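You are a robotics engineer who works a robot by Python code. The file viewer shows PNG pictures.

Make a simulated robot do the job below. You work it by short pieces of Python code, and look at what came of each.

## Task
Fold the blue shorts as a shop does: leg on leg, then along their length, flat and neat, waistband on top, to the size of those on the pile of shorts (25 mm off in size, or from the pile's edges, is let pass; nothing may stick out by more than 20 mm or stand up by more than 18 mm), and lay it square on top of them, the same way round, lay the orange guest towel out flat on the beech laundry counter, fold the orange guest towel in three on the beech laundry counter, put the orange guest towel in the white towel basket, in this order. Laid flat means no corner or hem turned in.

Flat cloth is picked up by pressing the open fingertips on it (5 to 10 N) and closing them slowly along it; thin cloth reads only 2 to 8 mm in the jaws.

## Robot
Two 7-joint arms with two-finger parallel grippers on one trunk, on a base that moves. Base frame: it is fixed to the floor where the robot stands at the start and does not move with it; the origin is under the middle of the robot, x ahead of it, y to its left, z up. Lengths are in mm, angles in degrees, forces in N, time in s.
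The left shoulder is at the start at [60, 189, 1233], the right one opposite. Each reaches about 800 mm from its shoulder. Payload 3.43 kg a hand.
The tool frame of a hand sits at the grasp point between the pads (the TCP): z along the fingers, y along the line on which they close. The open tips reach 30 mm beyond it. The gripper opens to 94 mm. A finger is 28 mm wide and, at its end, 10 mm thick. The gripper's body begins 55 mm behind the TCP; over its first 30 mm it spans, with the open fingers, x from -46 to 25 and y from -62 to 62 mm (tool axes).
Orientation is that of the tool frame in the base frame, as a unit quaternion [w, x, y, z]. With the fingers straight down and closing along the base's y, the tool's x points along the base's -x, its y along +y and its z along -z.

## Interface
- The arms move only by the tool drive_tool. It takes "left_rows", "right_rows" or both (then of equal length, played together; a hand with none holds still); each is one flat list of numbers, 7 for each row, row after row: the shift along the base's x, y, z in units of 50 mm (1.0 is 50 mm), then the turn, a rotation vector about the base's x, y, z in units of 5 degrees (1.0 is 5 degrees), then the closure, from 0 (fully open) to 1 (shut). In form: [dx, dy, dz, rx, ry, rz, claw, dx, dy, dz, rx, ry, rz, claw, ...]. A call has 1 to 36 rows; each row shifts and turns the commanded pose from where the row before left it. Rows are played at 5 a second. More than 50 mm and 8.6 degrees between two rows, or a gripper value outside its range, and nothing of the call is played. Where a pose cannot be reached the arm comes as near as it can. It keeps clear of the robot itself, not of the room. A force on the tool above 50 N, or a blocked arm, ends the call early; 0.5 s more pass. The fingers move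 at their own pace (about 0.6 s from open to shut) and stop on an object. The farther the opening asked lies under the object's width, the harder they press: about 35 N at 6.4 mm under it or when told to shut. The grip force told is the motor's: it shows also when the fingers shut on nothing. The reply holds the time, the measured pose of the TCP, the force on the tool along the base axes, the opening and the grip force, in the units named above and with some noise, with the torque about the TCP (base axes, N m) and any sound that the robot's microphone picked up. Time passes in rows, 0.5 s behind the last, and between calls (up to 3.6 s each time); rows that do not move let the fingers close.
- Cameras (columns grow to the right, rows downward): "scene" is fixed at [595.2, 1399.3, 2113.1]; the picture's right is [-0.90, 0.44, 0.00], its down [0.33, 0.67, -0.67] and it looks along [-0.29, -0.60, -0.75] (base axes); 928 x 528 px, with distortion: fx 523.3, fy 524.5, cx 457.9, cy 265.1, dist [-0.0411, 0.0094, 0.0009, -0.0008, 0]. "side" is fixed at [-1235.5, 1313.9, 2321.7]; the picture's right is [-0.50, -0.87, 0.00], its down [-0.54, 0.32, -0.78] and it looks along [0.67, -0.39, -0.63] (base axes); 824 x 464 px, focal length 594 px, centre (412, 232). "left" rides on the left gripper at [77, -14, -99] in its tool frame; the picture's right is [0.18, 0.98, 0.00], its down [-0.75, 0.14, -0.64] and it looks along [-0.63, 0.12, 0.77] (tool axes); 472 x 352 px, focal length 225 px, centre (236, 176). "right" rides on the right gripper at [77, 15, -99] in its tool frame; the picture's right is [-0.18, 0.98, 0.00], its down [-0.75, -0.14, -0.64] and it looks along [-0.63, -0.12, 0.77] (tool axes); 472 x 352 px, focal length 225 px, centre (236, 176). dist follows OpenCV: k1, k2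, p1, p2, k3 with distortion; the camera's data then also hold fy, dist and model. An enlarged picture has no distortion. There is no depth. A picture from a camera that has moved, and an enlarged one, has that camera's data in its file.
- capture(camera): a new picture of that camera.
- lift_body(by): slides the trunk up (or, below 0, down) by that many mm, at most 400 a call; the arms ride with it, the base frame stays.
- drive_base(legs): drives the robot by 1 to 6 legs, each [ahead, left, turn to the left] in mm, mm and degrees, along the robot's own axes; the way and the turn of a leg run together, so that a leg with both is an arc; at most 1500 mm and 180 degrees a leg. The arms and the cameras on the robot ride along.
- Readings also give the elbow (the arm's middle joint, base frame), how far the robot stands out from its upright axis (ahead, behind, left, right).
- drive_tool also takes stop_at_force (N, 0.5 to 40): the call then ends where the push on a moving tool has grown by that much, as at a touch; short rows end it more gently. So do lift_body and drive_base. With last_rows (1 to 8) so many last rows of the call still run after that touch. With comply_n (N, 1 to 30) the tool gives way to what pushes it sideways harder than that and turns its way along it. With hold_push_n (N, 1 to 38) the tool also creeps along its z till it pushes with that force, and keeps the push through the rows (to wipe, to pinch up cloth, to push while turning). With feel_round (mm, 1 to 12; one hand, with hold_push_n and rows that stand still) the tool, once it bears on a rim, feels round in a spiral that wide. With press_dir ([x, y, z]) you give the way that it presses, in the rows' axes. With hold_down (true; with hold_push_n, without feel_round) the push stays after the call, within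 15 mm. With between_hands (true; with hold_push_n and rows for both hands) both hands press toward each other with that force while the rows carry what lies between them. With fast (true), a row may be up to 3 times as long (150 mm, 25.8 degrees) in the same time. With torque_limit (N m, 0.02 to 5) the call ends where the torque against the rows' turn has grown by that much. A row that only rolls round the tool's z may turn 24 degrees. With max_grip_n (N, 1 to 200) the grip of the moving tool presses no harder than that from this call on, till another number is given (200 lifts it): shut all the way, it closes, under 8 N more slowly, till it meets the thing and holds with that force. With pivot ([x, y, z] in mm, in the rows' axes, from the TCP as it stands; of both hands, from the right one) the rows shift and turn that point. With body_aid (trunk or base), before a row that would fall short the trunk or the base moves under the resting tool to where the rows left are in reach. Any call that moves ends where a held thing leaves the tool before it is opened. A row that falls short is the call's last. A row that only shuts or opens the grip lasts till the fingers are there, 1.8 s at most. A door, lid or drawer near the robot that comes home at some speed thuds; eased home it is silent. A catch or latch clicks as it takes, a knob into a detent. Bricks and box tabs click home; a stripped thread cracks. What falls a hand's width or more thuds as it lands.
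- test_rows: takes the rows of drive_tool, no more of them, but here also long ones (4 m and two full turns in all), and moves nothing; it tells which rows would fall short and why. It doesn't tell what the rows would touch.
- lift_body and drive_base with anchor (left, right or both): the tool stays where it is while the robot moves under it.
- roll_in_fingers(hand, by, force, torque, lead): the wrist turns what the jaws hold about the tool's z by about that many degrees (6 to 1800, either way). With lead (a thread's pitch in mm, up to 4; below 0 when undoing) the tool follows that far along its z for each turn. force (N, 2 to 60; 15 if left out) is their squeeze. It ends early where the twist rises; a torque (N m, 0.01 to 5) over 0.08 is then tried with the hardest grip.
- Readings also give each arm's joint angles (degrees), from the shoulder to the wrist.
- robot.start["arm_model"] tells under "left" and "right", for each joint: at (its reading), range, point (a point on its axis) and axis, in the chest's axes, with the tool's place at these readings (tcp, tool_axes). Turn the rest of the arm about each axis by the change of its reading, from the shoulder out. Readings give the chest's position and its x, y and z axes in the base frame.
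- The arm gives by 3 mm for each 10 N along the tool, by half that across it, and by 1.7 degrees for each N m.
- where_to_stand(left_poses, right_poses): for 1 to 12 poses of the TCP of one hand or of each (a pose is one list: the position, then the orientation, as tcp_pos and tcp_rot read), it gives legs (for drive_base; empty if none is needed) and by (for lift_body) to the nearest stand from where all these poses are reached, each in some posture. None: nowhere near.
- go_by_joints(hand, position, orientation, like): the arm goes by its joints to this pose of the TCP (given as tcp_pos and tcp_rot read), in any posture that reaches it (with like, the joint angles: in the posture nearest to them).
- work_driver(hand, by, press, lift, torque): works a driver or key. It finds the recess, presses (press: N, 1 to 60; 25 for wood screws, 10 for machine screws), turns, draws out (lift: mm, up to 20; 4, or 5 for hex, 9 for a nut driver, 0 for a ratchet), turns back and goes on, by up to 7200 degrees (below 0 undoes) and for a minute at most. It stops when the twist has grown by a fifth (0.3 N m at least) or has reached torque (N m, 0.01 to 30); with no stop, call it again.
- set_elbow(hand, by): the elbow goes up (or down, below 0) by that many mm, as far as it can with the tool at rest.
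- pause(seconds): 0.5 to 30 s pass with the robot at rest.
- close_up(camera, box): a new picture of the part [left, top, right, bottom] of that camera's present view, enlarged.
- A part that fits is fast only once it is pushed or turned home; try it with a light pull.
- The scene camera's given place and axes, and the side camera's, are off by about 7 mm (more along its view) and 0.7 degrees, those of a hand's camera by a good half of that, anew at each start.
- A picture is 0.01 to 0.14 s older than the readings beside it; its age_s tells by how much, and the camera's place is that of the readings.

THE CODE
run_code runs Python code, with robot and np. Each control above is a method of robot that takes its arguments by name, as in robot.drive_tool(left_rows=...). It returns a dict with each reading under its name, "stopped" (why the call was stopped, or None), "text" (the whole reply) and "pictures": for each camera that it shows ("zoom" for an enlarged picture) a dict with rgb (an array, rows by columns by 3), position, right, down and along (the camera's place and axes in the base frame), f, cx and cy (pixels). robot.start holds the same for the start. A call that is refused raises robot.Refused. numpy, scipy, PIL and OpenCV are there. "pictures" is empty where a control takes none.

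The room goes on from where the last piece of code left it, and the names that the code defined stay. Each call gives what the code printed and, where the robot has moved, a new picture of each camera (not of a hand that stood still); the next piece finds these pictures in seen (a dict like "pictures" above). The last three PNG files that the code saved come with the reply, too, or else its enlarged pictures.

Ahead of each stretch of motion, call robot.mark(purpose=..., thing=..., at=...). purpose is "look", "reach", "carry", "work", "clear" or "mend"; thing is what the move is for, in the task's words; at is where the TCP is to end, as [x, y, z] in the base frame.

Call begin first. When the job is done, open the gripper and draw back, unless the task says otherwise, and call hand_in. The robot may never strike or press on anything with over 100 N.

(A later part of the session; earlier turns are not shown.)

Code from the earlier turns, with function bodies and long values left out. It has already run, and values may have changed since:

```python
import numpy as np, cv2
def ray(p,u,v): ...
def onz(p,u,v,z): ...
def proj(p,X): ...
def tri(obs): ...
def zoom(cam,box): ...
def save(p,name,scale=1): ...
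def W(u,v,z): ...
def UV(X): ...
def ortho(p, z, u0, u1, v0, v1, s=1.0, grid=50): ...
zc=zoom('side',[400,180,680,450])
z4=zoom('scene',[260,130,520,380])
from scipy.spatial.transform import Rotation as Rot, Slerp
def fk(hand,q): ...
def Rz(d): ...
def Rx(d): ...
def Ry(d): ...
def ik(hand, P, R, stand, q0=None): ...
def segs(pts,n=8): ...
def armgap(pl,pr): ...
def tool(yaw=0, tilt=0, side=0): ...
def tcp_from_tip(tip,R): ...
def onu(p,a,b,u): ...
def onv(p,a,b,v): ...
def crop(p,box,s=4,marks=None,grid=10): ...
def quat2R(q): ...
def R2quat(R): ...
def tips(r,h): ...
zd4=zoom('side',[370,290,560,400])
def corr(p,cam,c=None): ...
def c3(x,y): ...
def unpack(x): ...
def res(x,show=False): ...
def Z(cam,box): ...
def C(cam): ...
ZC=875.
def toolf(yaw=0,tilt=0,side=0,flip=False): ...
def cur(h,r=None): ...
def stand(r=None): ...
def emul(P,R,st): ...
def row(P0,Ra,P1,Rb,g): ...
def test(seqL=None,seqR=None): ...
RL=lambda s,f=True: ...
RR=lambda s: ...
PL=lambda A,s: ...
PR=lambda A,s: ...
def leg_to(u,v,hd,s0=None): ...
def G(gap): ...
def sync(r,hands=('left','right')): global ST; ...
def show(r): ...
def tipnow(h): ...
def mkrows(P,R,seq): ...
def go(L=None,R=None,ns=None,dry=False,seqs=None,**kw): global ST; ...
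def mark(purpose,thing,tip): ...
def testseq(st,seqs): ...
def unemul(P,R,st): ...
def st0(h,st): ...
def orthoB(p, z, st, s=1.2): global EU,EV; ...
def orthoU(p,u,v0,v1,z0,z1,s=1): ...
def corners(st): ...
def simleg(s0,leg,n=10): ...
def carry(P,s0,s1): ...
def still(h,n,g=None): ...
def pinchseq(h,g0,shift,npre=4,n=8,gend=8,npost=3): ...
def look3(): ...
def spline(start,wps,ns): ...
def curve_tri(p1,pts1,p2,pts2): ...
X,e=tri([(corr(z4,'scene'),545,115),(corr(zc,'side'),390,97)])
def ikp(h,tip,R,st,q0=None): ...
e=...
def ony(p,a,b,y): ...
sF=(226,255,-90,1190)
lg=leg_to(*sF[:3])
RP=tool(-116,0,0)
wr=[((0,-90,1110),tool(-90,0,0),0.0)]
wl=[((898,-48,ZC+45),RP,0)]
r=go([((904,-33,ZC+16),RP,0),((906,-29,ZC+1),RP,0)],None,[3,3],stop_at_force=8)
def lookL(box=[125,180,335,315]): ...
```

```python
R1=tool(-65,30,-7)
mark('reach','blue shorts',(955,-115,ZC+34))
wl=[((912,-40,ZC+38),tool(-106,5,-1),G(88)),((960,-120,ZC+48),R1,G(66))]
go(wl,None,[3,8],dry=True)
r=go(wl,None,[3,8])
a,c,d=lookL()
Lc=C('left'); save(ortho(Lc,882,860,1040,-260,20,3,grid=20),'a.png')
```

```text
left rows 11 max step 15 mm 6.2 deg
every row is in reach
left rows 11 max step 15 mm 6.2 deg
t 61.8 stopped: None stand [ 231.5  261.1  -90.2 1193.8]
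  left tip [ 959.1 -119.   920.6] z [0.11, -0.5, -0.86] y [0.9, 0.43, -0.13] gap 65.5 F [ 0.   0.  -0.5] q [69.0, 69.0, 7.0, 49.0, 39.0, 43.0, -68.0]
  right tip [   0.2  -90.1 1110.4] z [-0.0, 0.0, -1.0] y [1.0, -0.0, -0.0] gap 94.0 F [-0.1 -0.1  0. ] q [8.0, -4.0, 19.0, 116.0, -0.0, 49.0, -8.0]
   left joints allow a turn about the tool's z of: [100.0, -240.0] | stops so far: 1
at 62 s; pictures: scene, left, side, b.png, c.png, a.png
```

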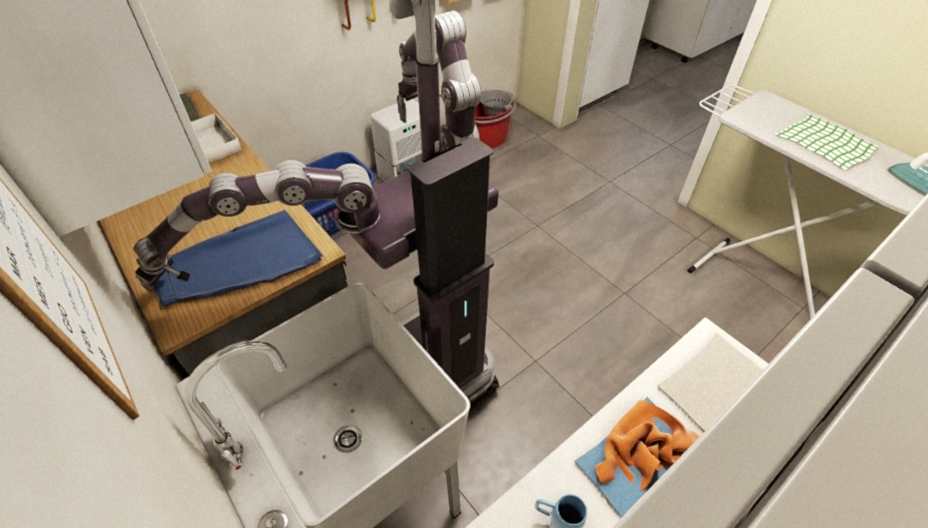

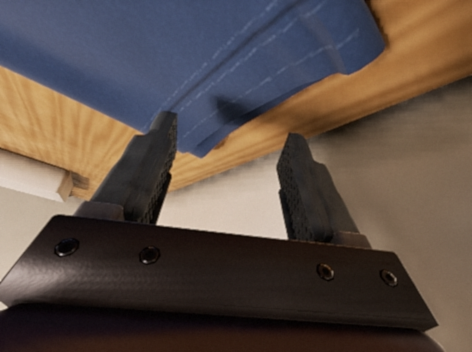

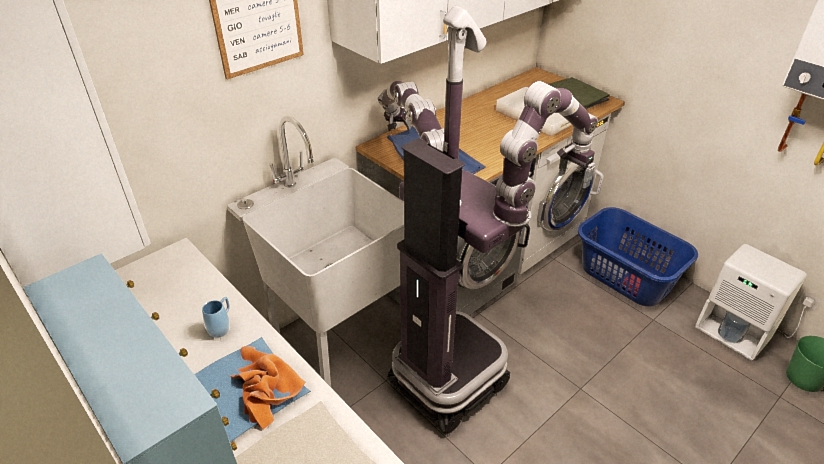

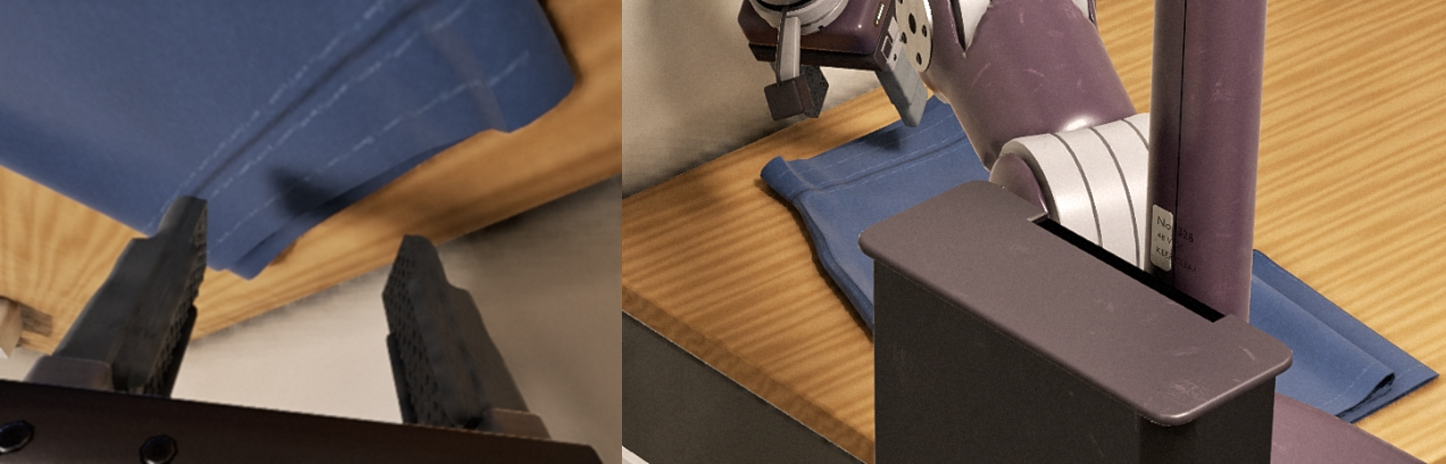

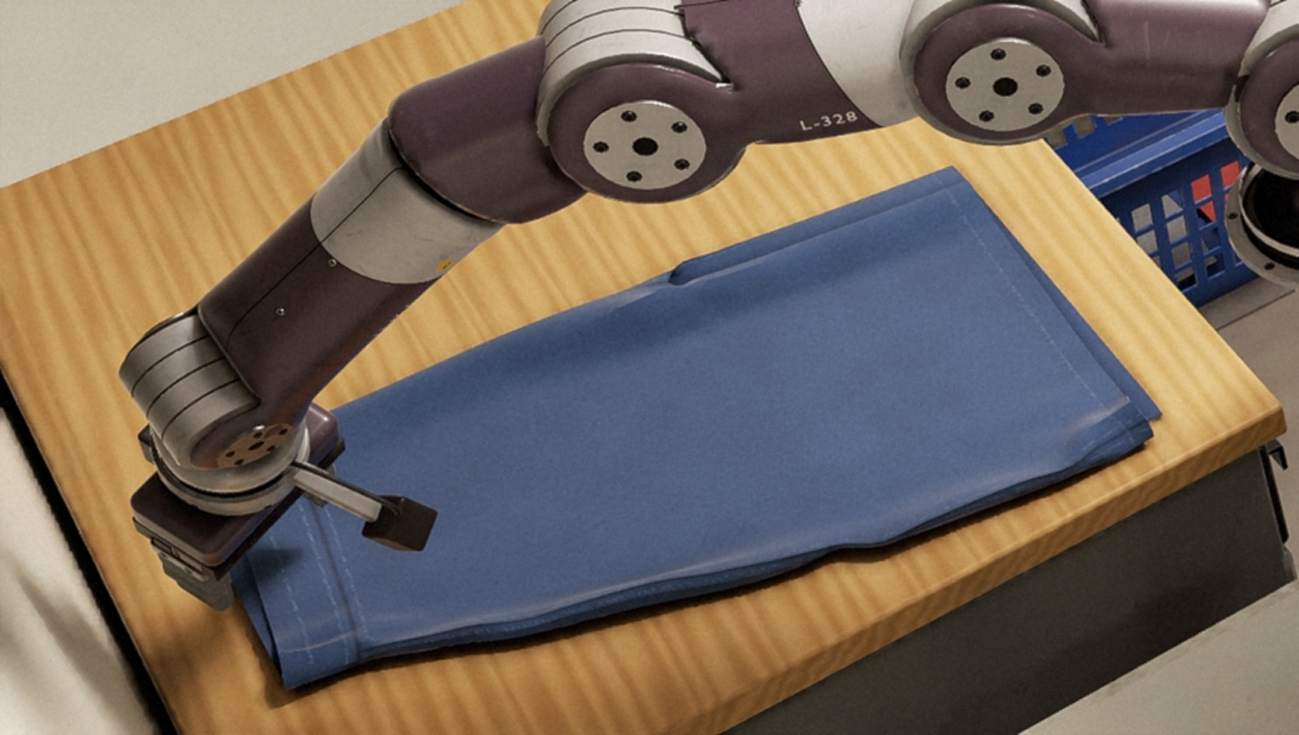

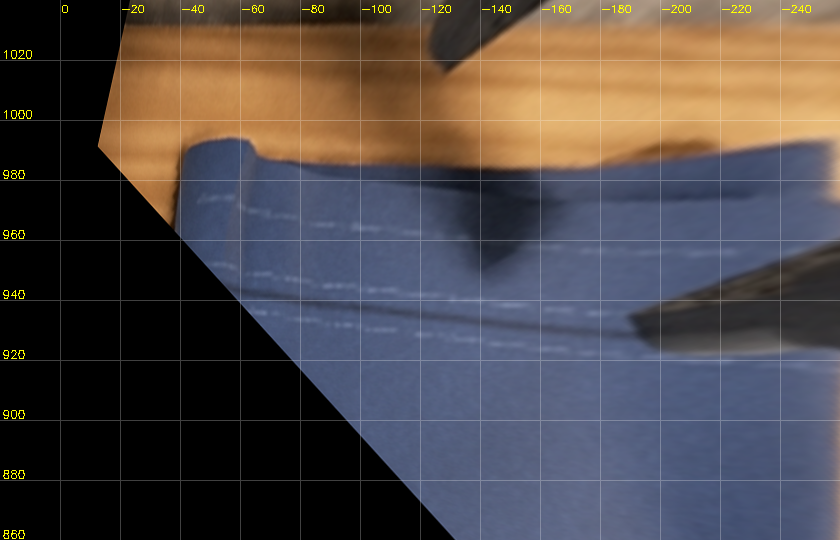

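```python
r=go([((965,-120,ZC+14),R1,G(66))],None,[3],stop_at_force=6)
yv=R1[:,1].copy(); yv[2]=0; yv/=np.linalg.norm(yv)
r=go(seqs={'left':pinchseq('left',66,-yv*26,npre=6,n=9,gend=14,npost=4)},hold_push_n=7,press_dir=[0,0,-1])
print(r['left_finger_force'])
a,c,d=lookL()
```

```text
left rows 3 max step 13 mm 0.2 deg
t 63.5 stopped: None stand [ 231.5  261.1  -90.2 1193.8]
  left tip [ 965.8 -119.3  887.8] z [0.12, -0.5, -0.86] y [0.9, 0.42, -0.12] gap 65.5 F [-0.1  0.3 -0.6] q [69.0, 76.0, 6.0, 44.0, 39.0, 43.0, -68.0]
  right tip [   0.3  -90.1 1110.4] z [-0.0, 0.0, -1.0] y [1.0, -0.0, -0.0] gap 94.0 F [-0.1 -0.1  0.1] q [8.0, -4.0, 19.0, 116.0, -0.0, 49.0, -8.0]
   left joints allow a turn about the tool's z of: [110.0, -240.0] | stops so far: 1
left rows 19 max step 3 mm 0.0 deg
t 67.5 stopped: None stand [ 231.5  261.1  -90.2 1193.6]
  left tip [ 942.5 -129.9  885.8] z [0.11, -0.5, -0.86] y [0.9, 0.42, -0.12] gap 6.6 F [0.6 2.4 7.7] q [67.0, 71.0, 10.0, 50.0, 42.0, 38.0, -72.0]
  right tip [   0.   -89.1 1110.3] z [-0.0, 0.0, -1.0] y [1.0, -0.0, -0.0] gap 94.0 F [-0.1 -0.1  0.2] q [8.0, -4.0, 19.0, 116.0, -0.0, 49.0, -8.0]
   left joints allow a turn about the tool's z of: [110.0, -240.0] | stops so far: 1
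27.4
at 68 s; pictures: scene, left, side, b.png, c.png
```

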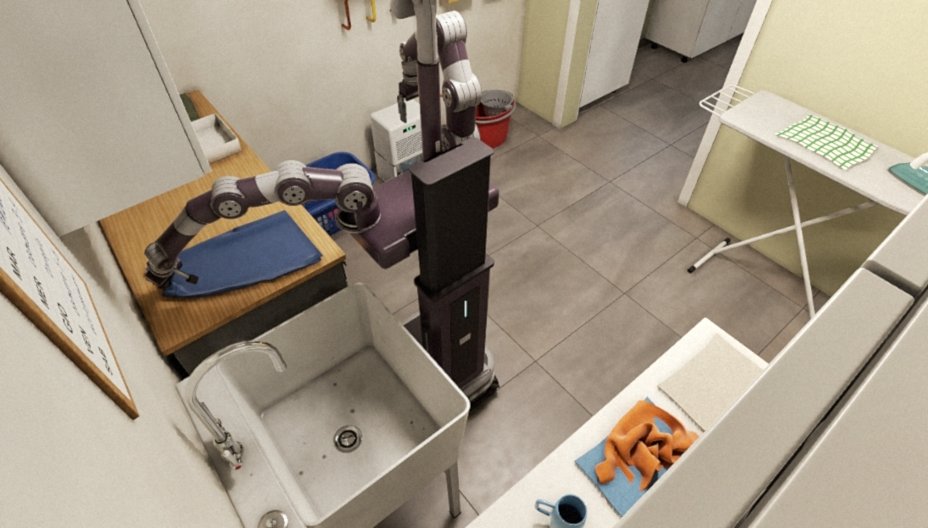

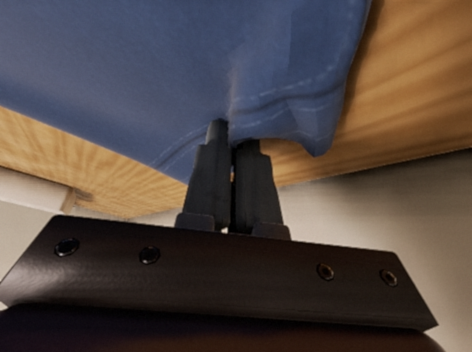

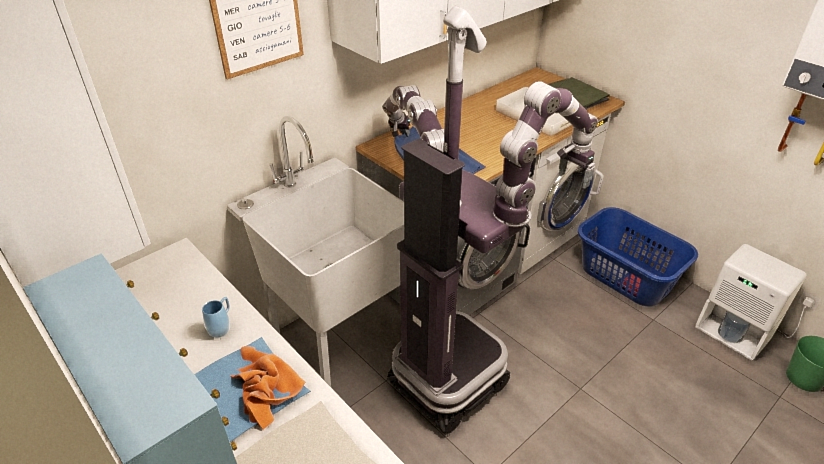

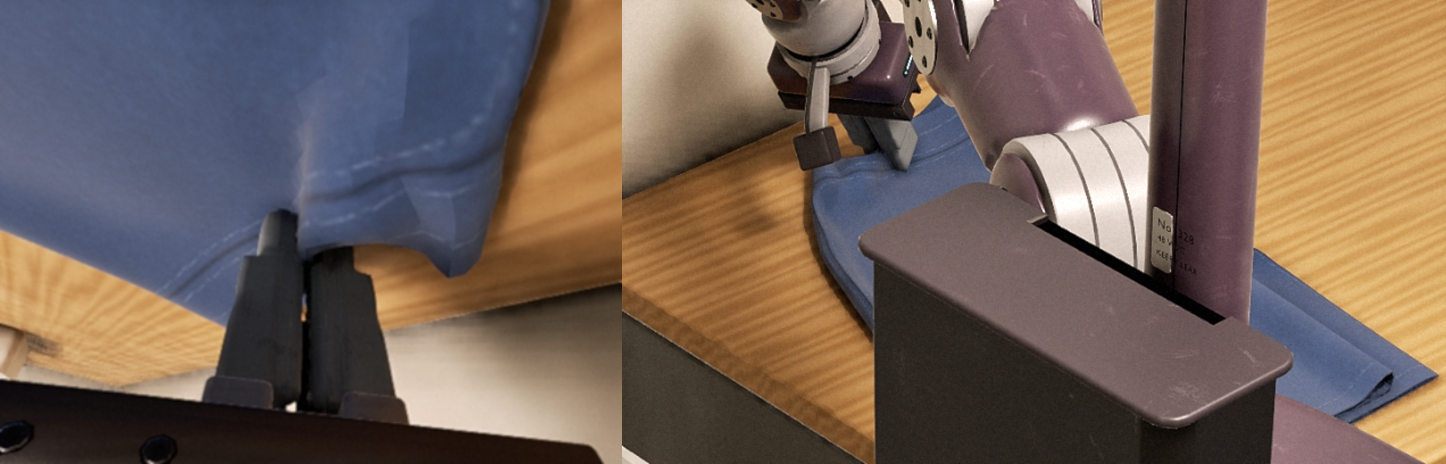

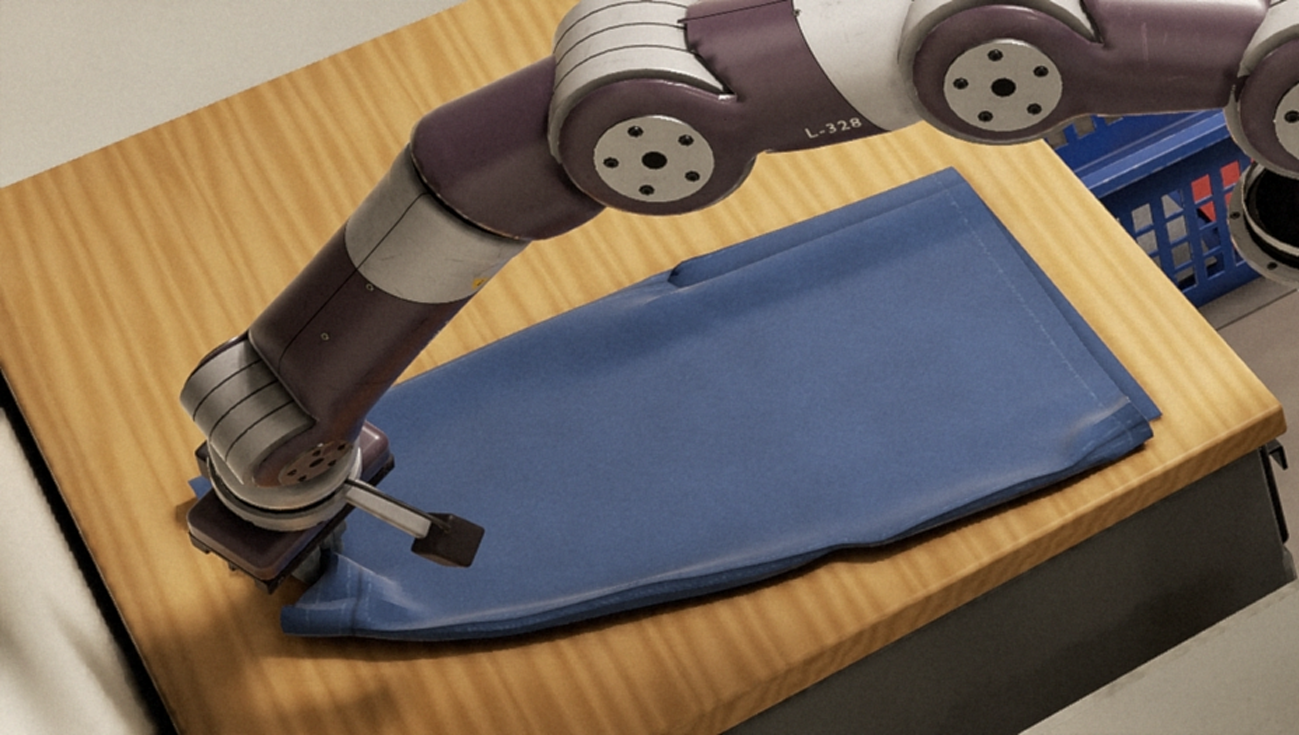

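```python
def handpts(tip,R,h):
    sy=-14 if h=='left' else 15
    d={'cam':[77,sy,-129],'body+':[25,50,-85],'body+2':[25,-50,-85],'body-':[-46,50,-85],'body-2':[-46,-50,-85],'wrist':[0,0,-235]}
    return {k:(np.array(tip)+R@v).round() for k,v in d.items()}
def arcwp(Rend,uend=486,vend=-128,H=195):
    u0=942.5; uc=(u0+uend)/2; ru=(u0-uend)/2; out=[]
    Rm=tool(-90,22,12)
    for a,R in [(30,tool(-72,28,-3)),(60,tool(-81,25,4)),(90,Rm),(120,None),(150,None),(172,Rend)]:
        if R is None: R=Slerp([90,172],Rot.from_matrix([Rm,Rend]))(a).as_matrix()
        t=np.radians(a); out.append(((uc+ru*np.cos(t)*(1 if a in(172,) else 0.97),-130+(vend+130)*a/172,886+H*np.sin(t)),R,1))
    return out
for Rend in (tool(-115,30,55),tool(-110,22,55),tool(-105,15,50)):
    w=arcwp(Rend); print(handpts(w[-1][0],Rend,'left'))
    go(w,None,[4,4,4,4,4,4],dry=True)
```

```text
{'cam': array([482.,  20., 944.]), 'body+': array([496., -61., 989.]), 'body+2': array([444., -37., 907.]), 'body-': array([ 444., -104., 1010.]), 'body-2': array([392., -80., 928.]), 'wrist': array([ 387.,   49., 1030.])}
left rows 24 max step 31 mm 4.8 deg
every row is in reach
{'cam': array([452.,  13., 954.]), 'body+': array([481., -67., 994.]), 'body+2': array([427., -47., 912.]), 'body-': array([ 438., -121., 1009.]), 'body-2': array([ 384., -101.,  927.]), 'wrist': array([ 351.,   16., 1038.])}
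left rows 24 max step 31 mm 4.3 deg
every row is in reach
{'cam': array([430.,  -1., 970.]), 'body+': array([ 475.,  -77., 1000.]), 'body+2': array([413., -60., 923.]), 'body-': array([ 444., -139., 1012.]), 'body-2': array([ 382., -123.,  935.]), 'wrist': array([ 336.,  -24., 1059.])}
left rows 24 max step 31 mm 3.7 deg
every row is in reach
at 68 s; pictures: scene, side
```

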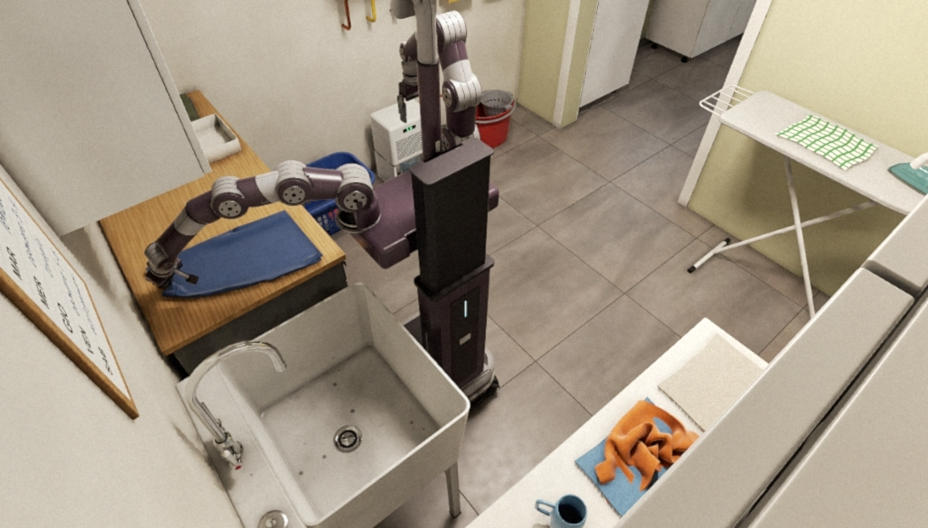

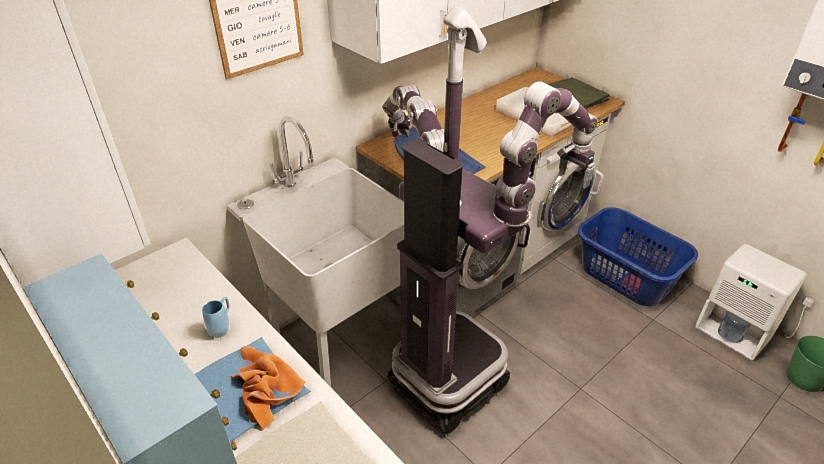

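```python
Rend=tool(-112,25,55); w=arcwp(Rend)
mark('work','blue shorts',(470,-105,ZC+55))
r=go(w[:4],None,[4,4,4,4])
a,c,d=lookL([125,150,345,315])
```

```text
left rows 16 max step 35 mm 4.5 deg
t 71.9 stopped: None stand [ 231.5  261.1  -90.2 1193.7]
  left tip [ 602.5 -129.7 1050.4] z [0.36, -0.47, -0.8] y [0.88, -0.11, 0.46] gap 6.2 F [ 0.7  0.2 -1.6] q [25.0, 4.0, 22.0, 134.0, 28.0, -17.0, -67.0]
  right tip [  -0.4  -90.2 1110.2] z [-0.0, 0.0, -1.0] y [1.0, -0.0, -0.0] gap 94.0 F [-0.3  0.1  0.1] q [8.0, -4.0, 19.0, 116.0, -0.0, 49.0, -8.0]
   left joints allow a turn about the tool's z of: [110.0, -270.0] | stops so far: 1
at 72 s; pictures: scene, left, side, b.png, c.png
```

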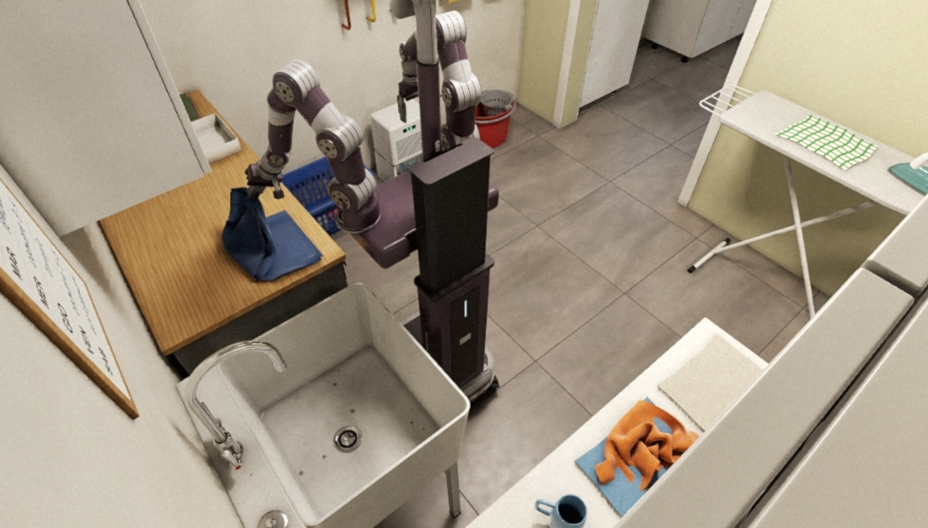

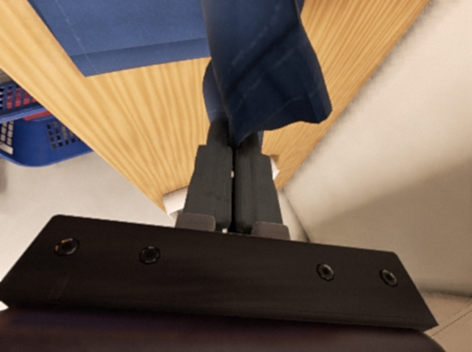

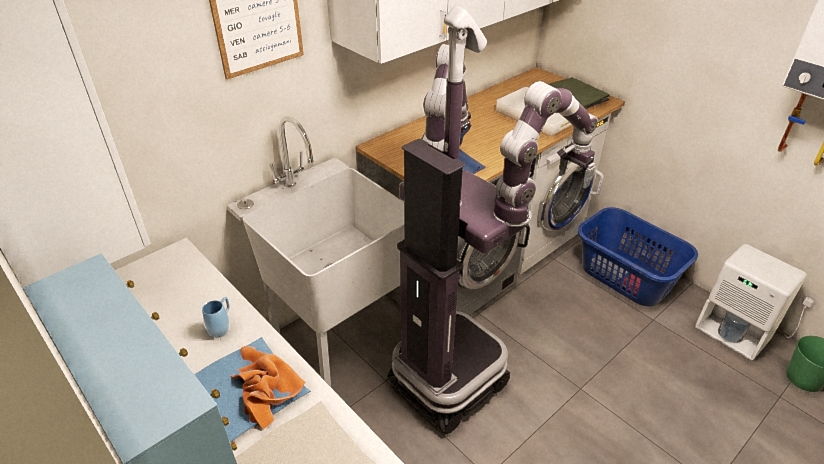

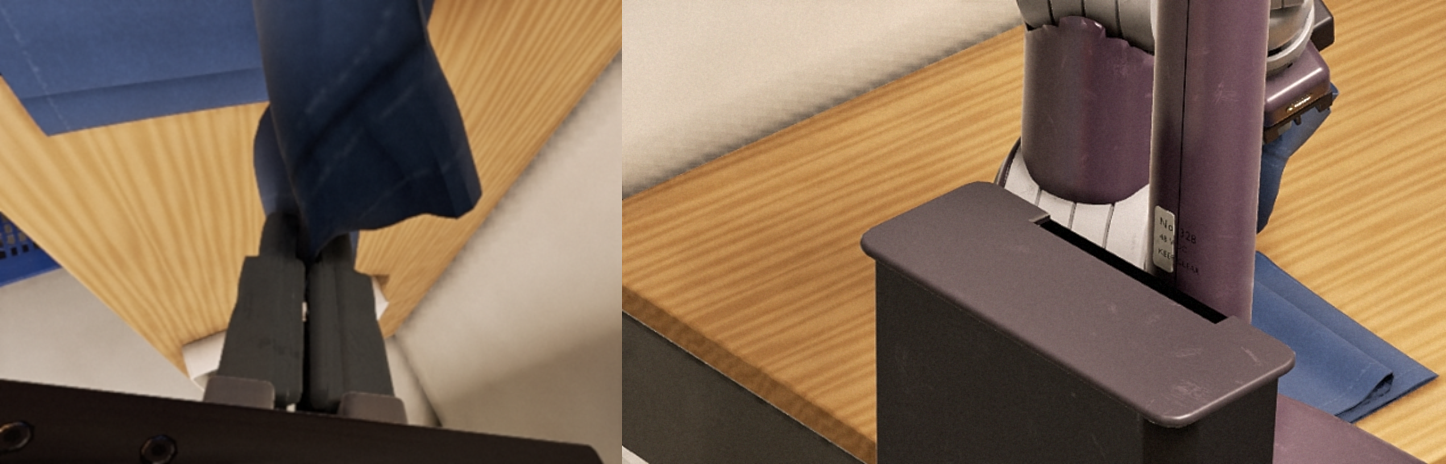

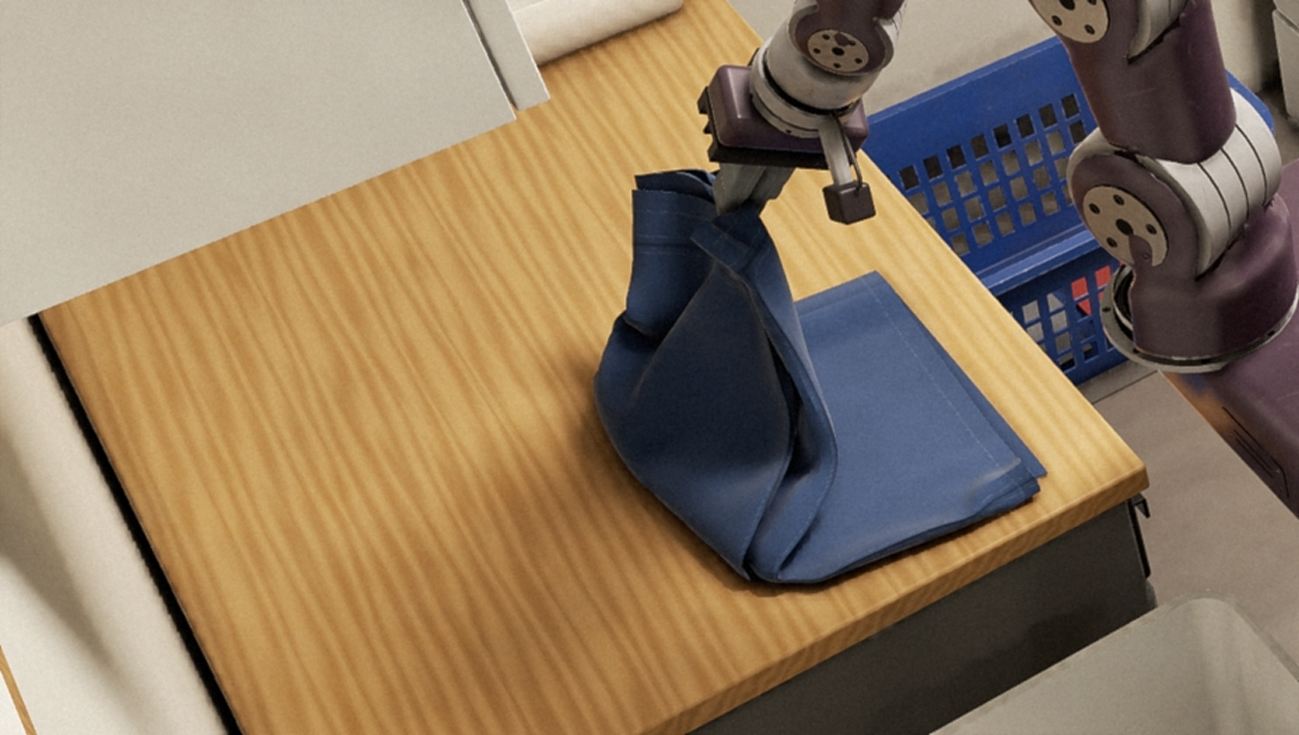

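```python
r=go(w[4:],None,[5,5])
a,c,d=lookL([165,170,345,305])
```

```text
left rows 10 max step 26 mm 3.6 deg
t 74.6 stopped: None stand [ 231.5  261.1  -90.2 1193.7]
  left tip [ 487.8 -128.3  913. ] z [0.53, -0.67, -0.52] y [0.53, -0.22, 0.82] gap 5.9 F [ 0.2  0.5 -1.6] q [-18.0, 35.0, 52.0, 116.0, 48.0, -73.0, -54.0]
  right tip [  -1.2  -90.6 1110.1] z [-0.0, 0.0, -1.0] y [1.0, -0.0, -0.0] gap 94.0 F [-0.3 -0.   0. ] q [8.0, -4.0, 19.0, 116.0, -0.0, 49.0, -8.0]
   left joints allow a turn about the tool's z of: [120.0, -240.0] | stops so far: 1
at 75 s; pictures: scene, left, side, b.png, c.png
```

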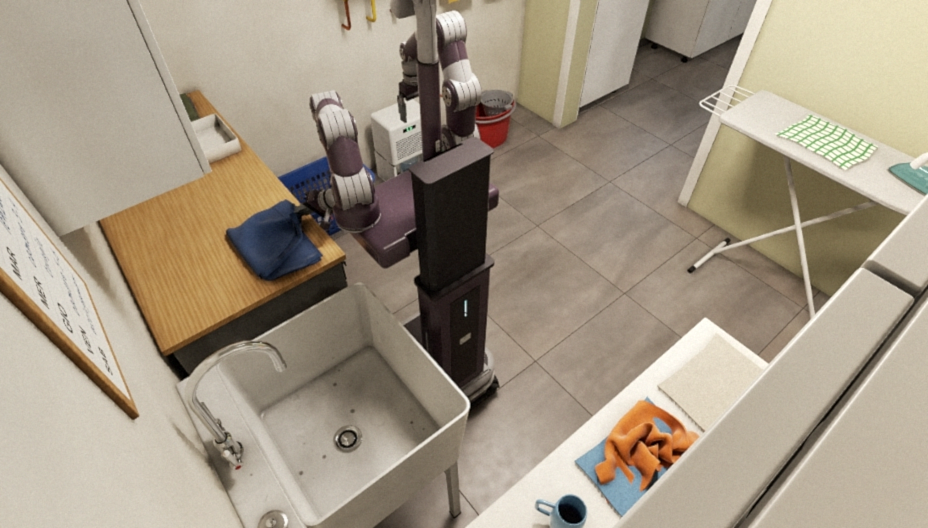

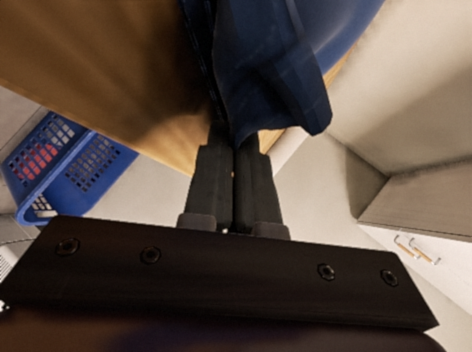

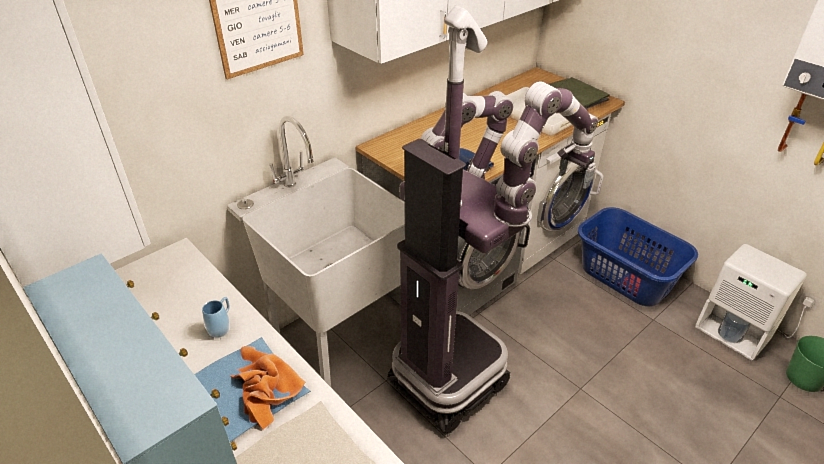

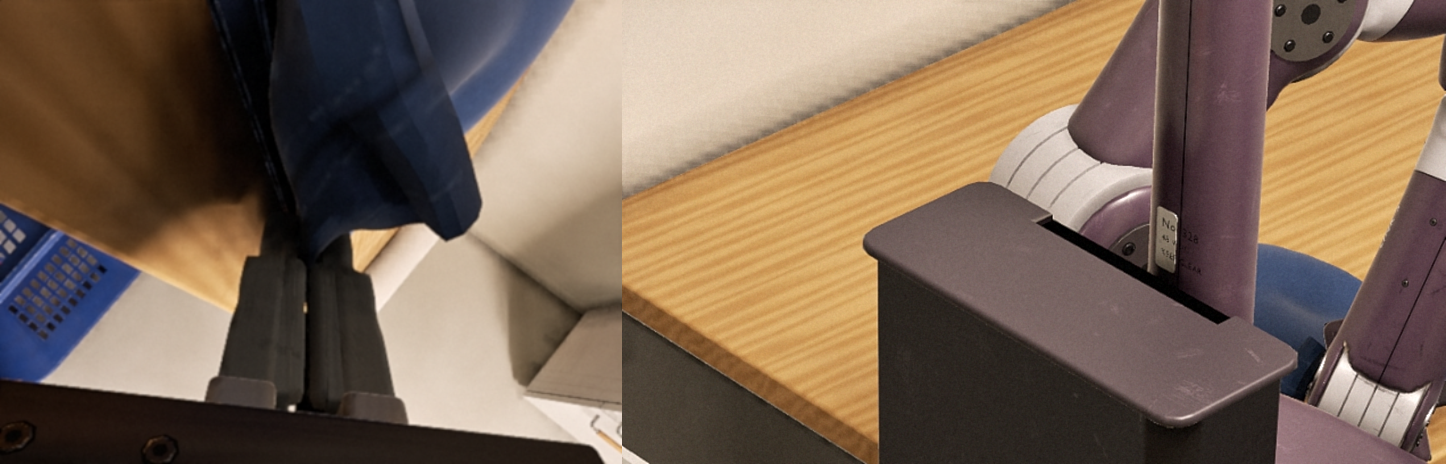

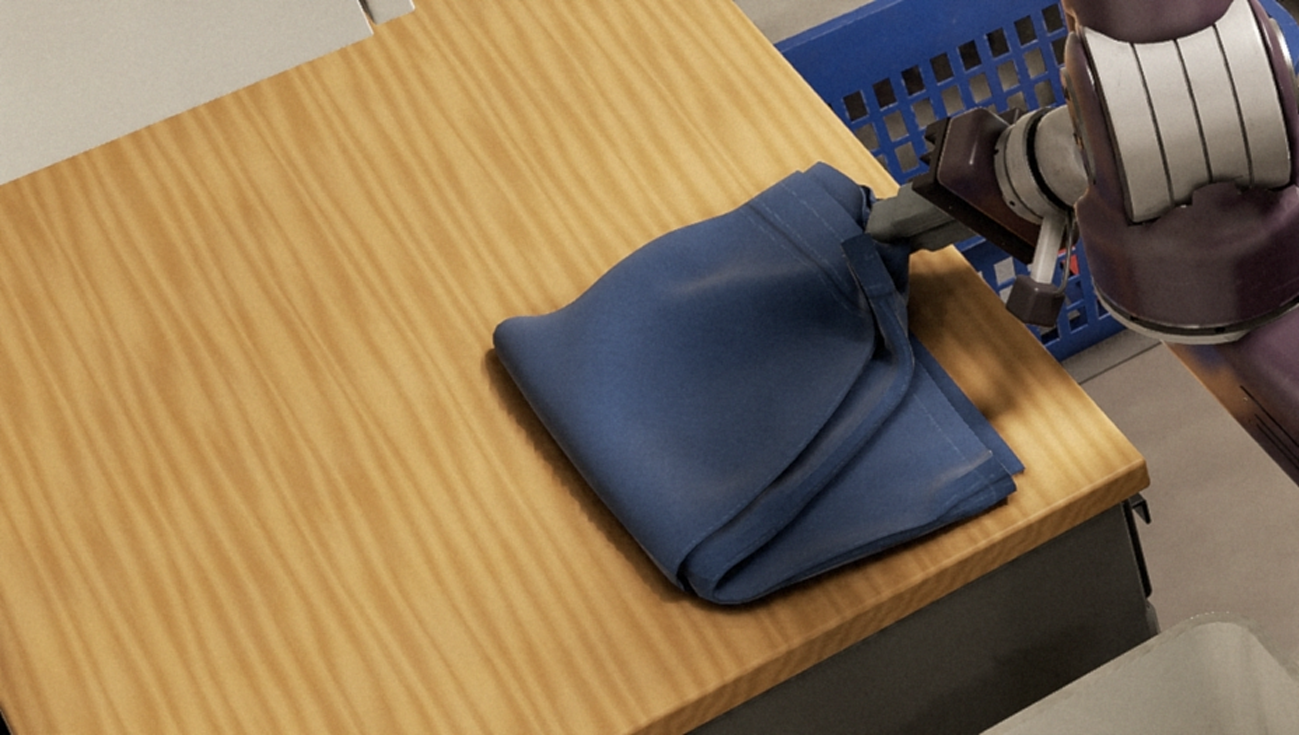

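```python
save(ortho(c,890,400,780,-300,120,2.2,grid=20),'a.png')
Lc=C('left'); save(Lc,'b.png',2)
```

```text
at 75 s; pictures: a.png, b.png
```

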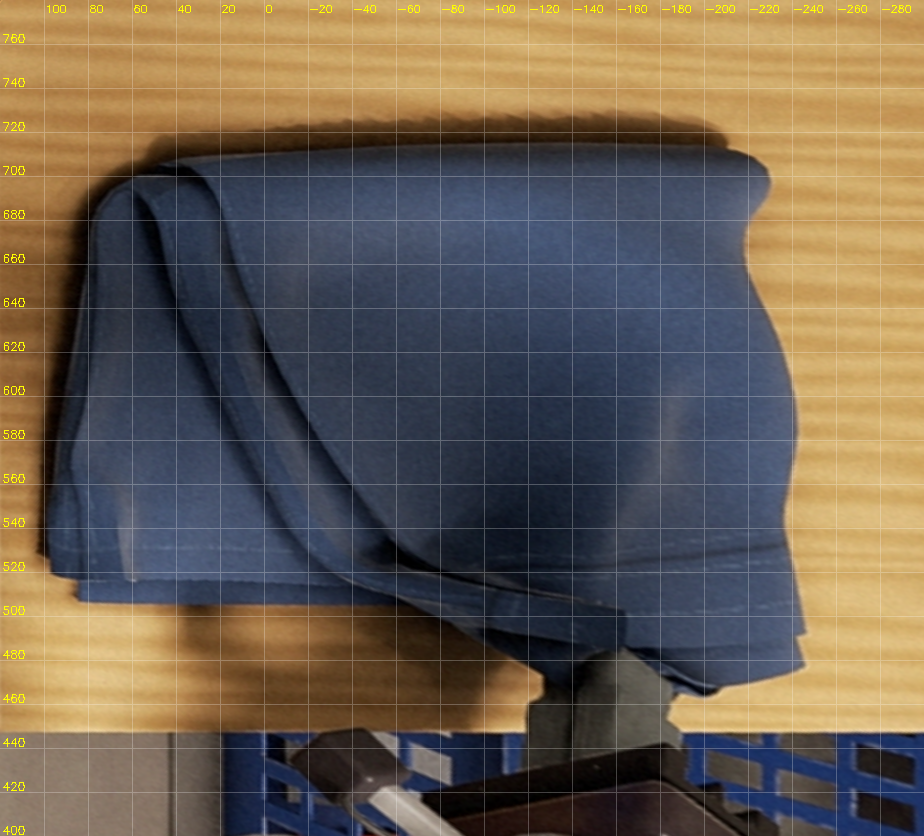

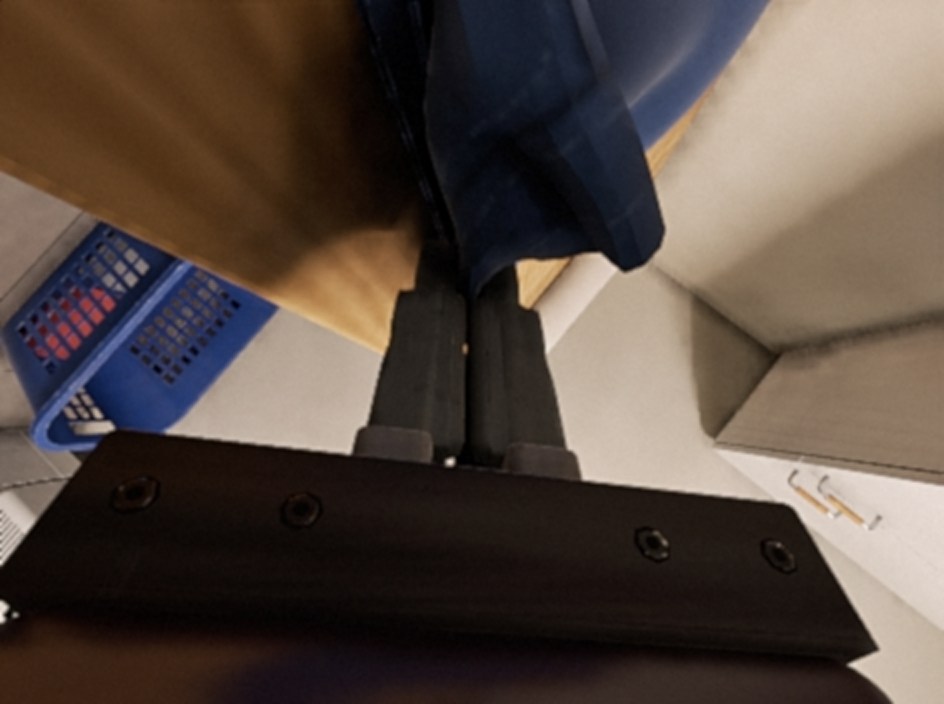

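```python
Rend2=tool(-110,22,62)
print(handpts((450,-124,908),Rend2,'left'))
r=go([((468,-126,916),tool(-111,23,58),1),((450,-124,908),Rend2,1)],None,[3,3])
a,c,d=lookL([165,170,345,305])
save(ortho(c,890,400,780,-300,120,2.2,grid=20),'a.png')
```

```text
{'cam': array([409.,  18., 938.]), 'body+': array([433., -59., 985.]), 'body+2': array([389., -43., 896.]), 'body-': array([ 389., -113.,  997.]), 'body-2': array([345., -97., 909.]), 'wrist': array([ 299.,   25., 1010.])}
left rows 6 max step 8 mm 1.5 deg
t 76.3 stopped: None stand [ 231.5  261.1  -90.2 1193.7]
  left tip [ 450.3 -123.7  907.5] z [0.64, -0.64, -0.43] y [0.44, -0.16, 0.88] gap 5.9 F [ 0.5  1.1 -1.9] q [-34.0, 42.0, 48.0, 110.0, 71.0, -70.0, -58.0]
  right tip [  -1.3  -90.5 1110.1] z [-0.0, 0.0, -1.0] y [1.0, -0.0, -0.0] gap 94.0 F [-0.3  0.1  0.1] q [8.0, -4.0, 19.0, 116.0, -0.0, 49.0, -8.0]
   left joints allow a turn about the tool's z of: [120.0, -250.0] | stops so far: 1
at 76 s; pictures: scene, left, side, b.png, c.png, a.png
```

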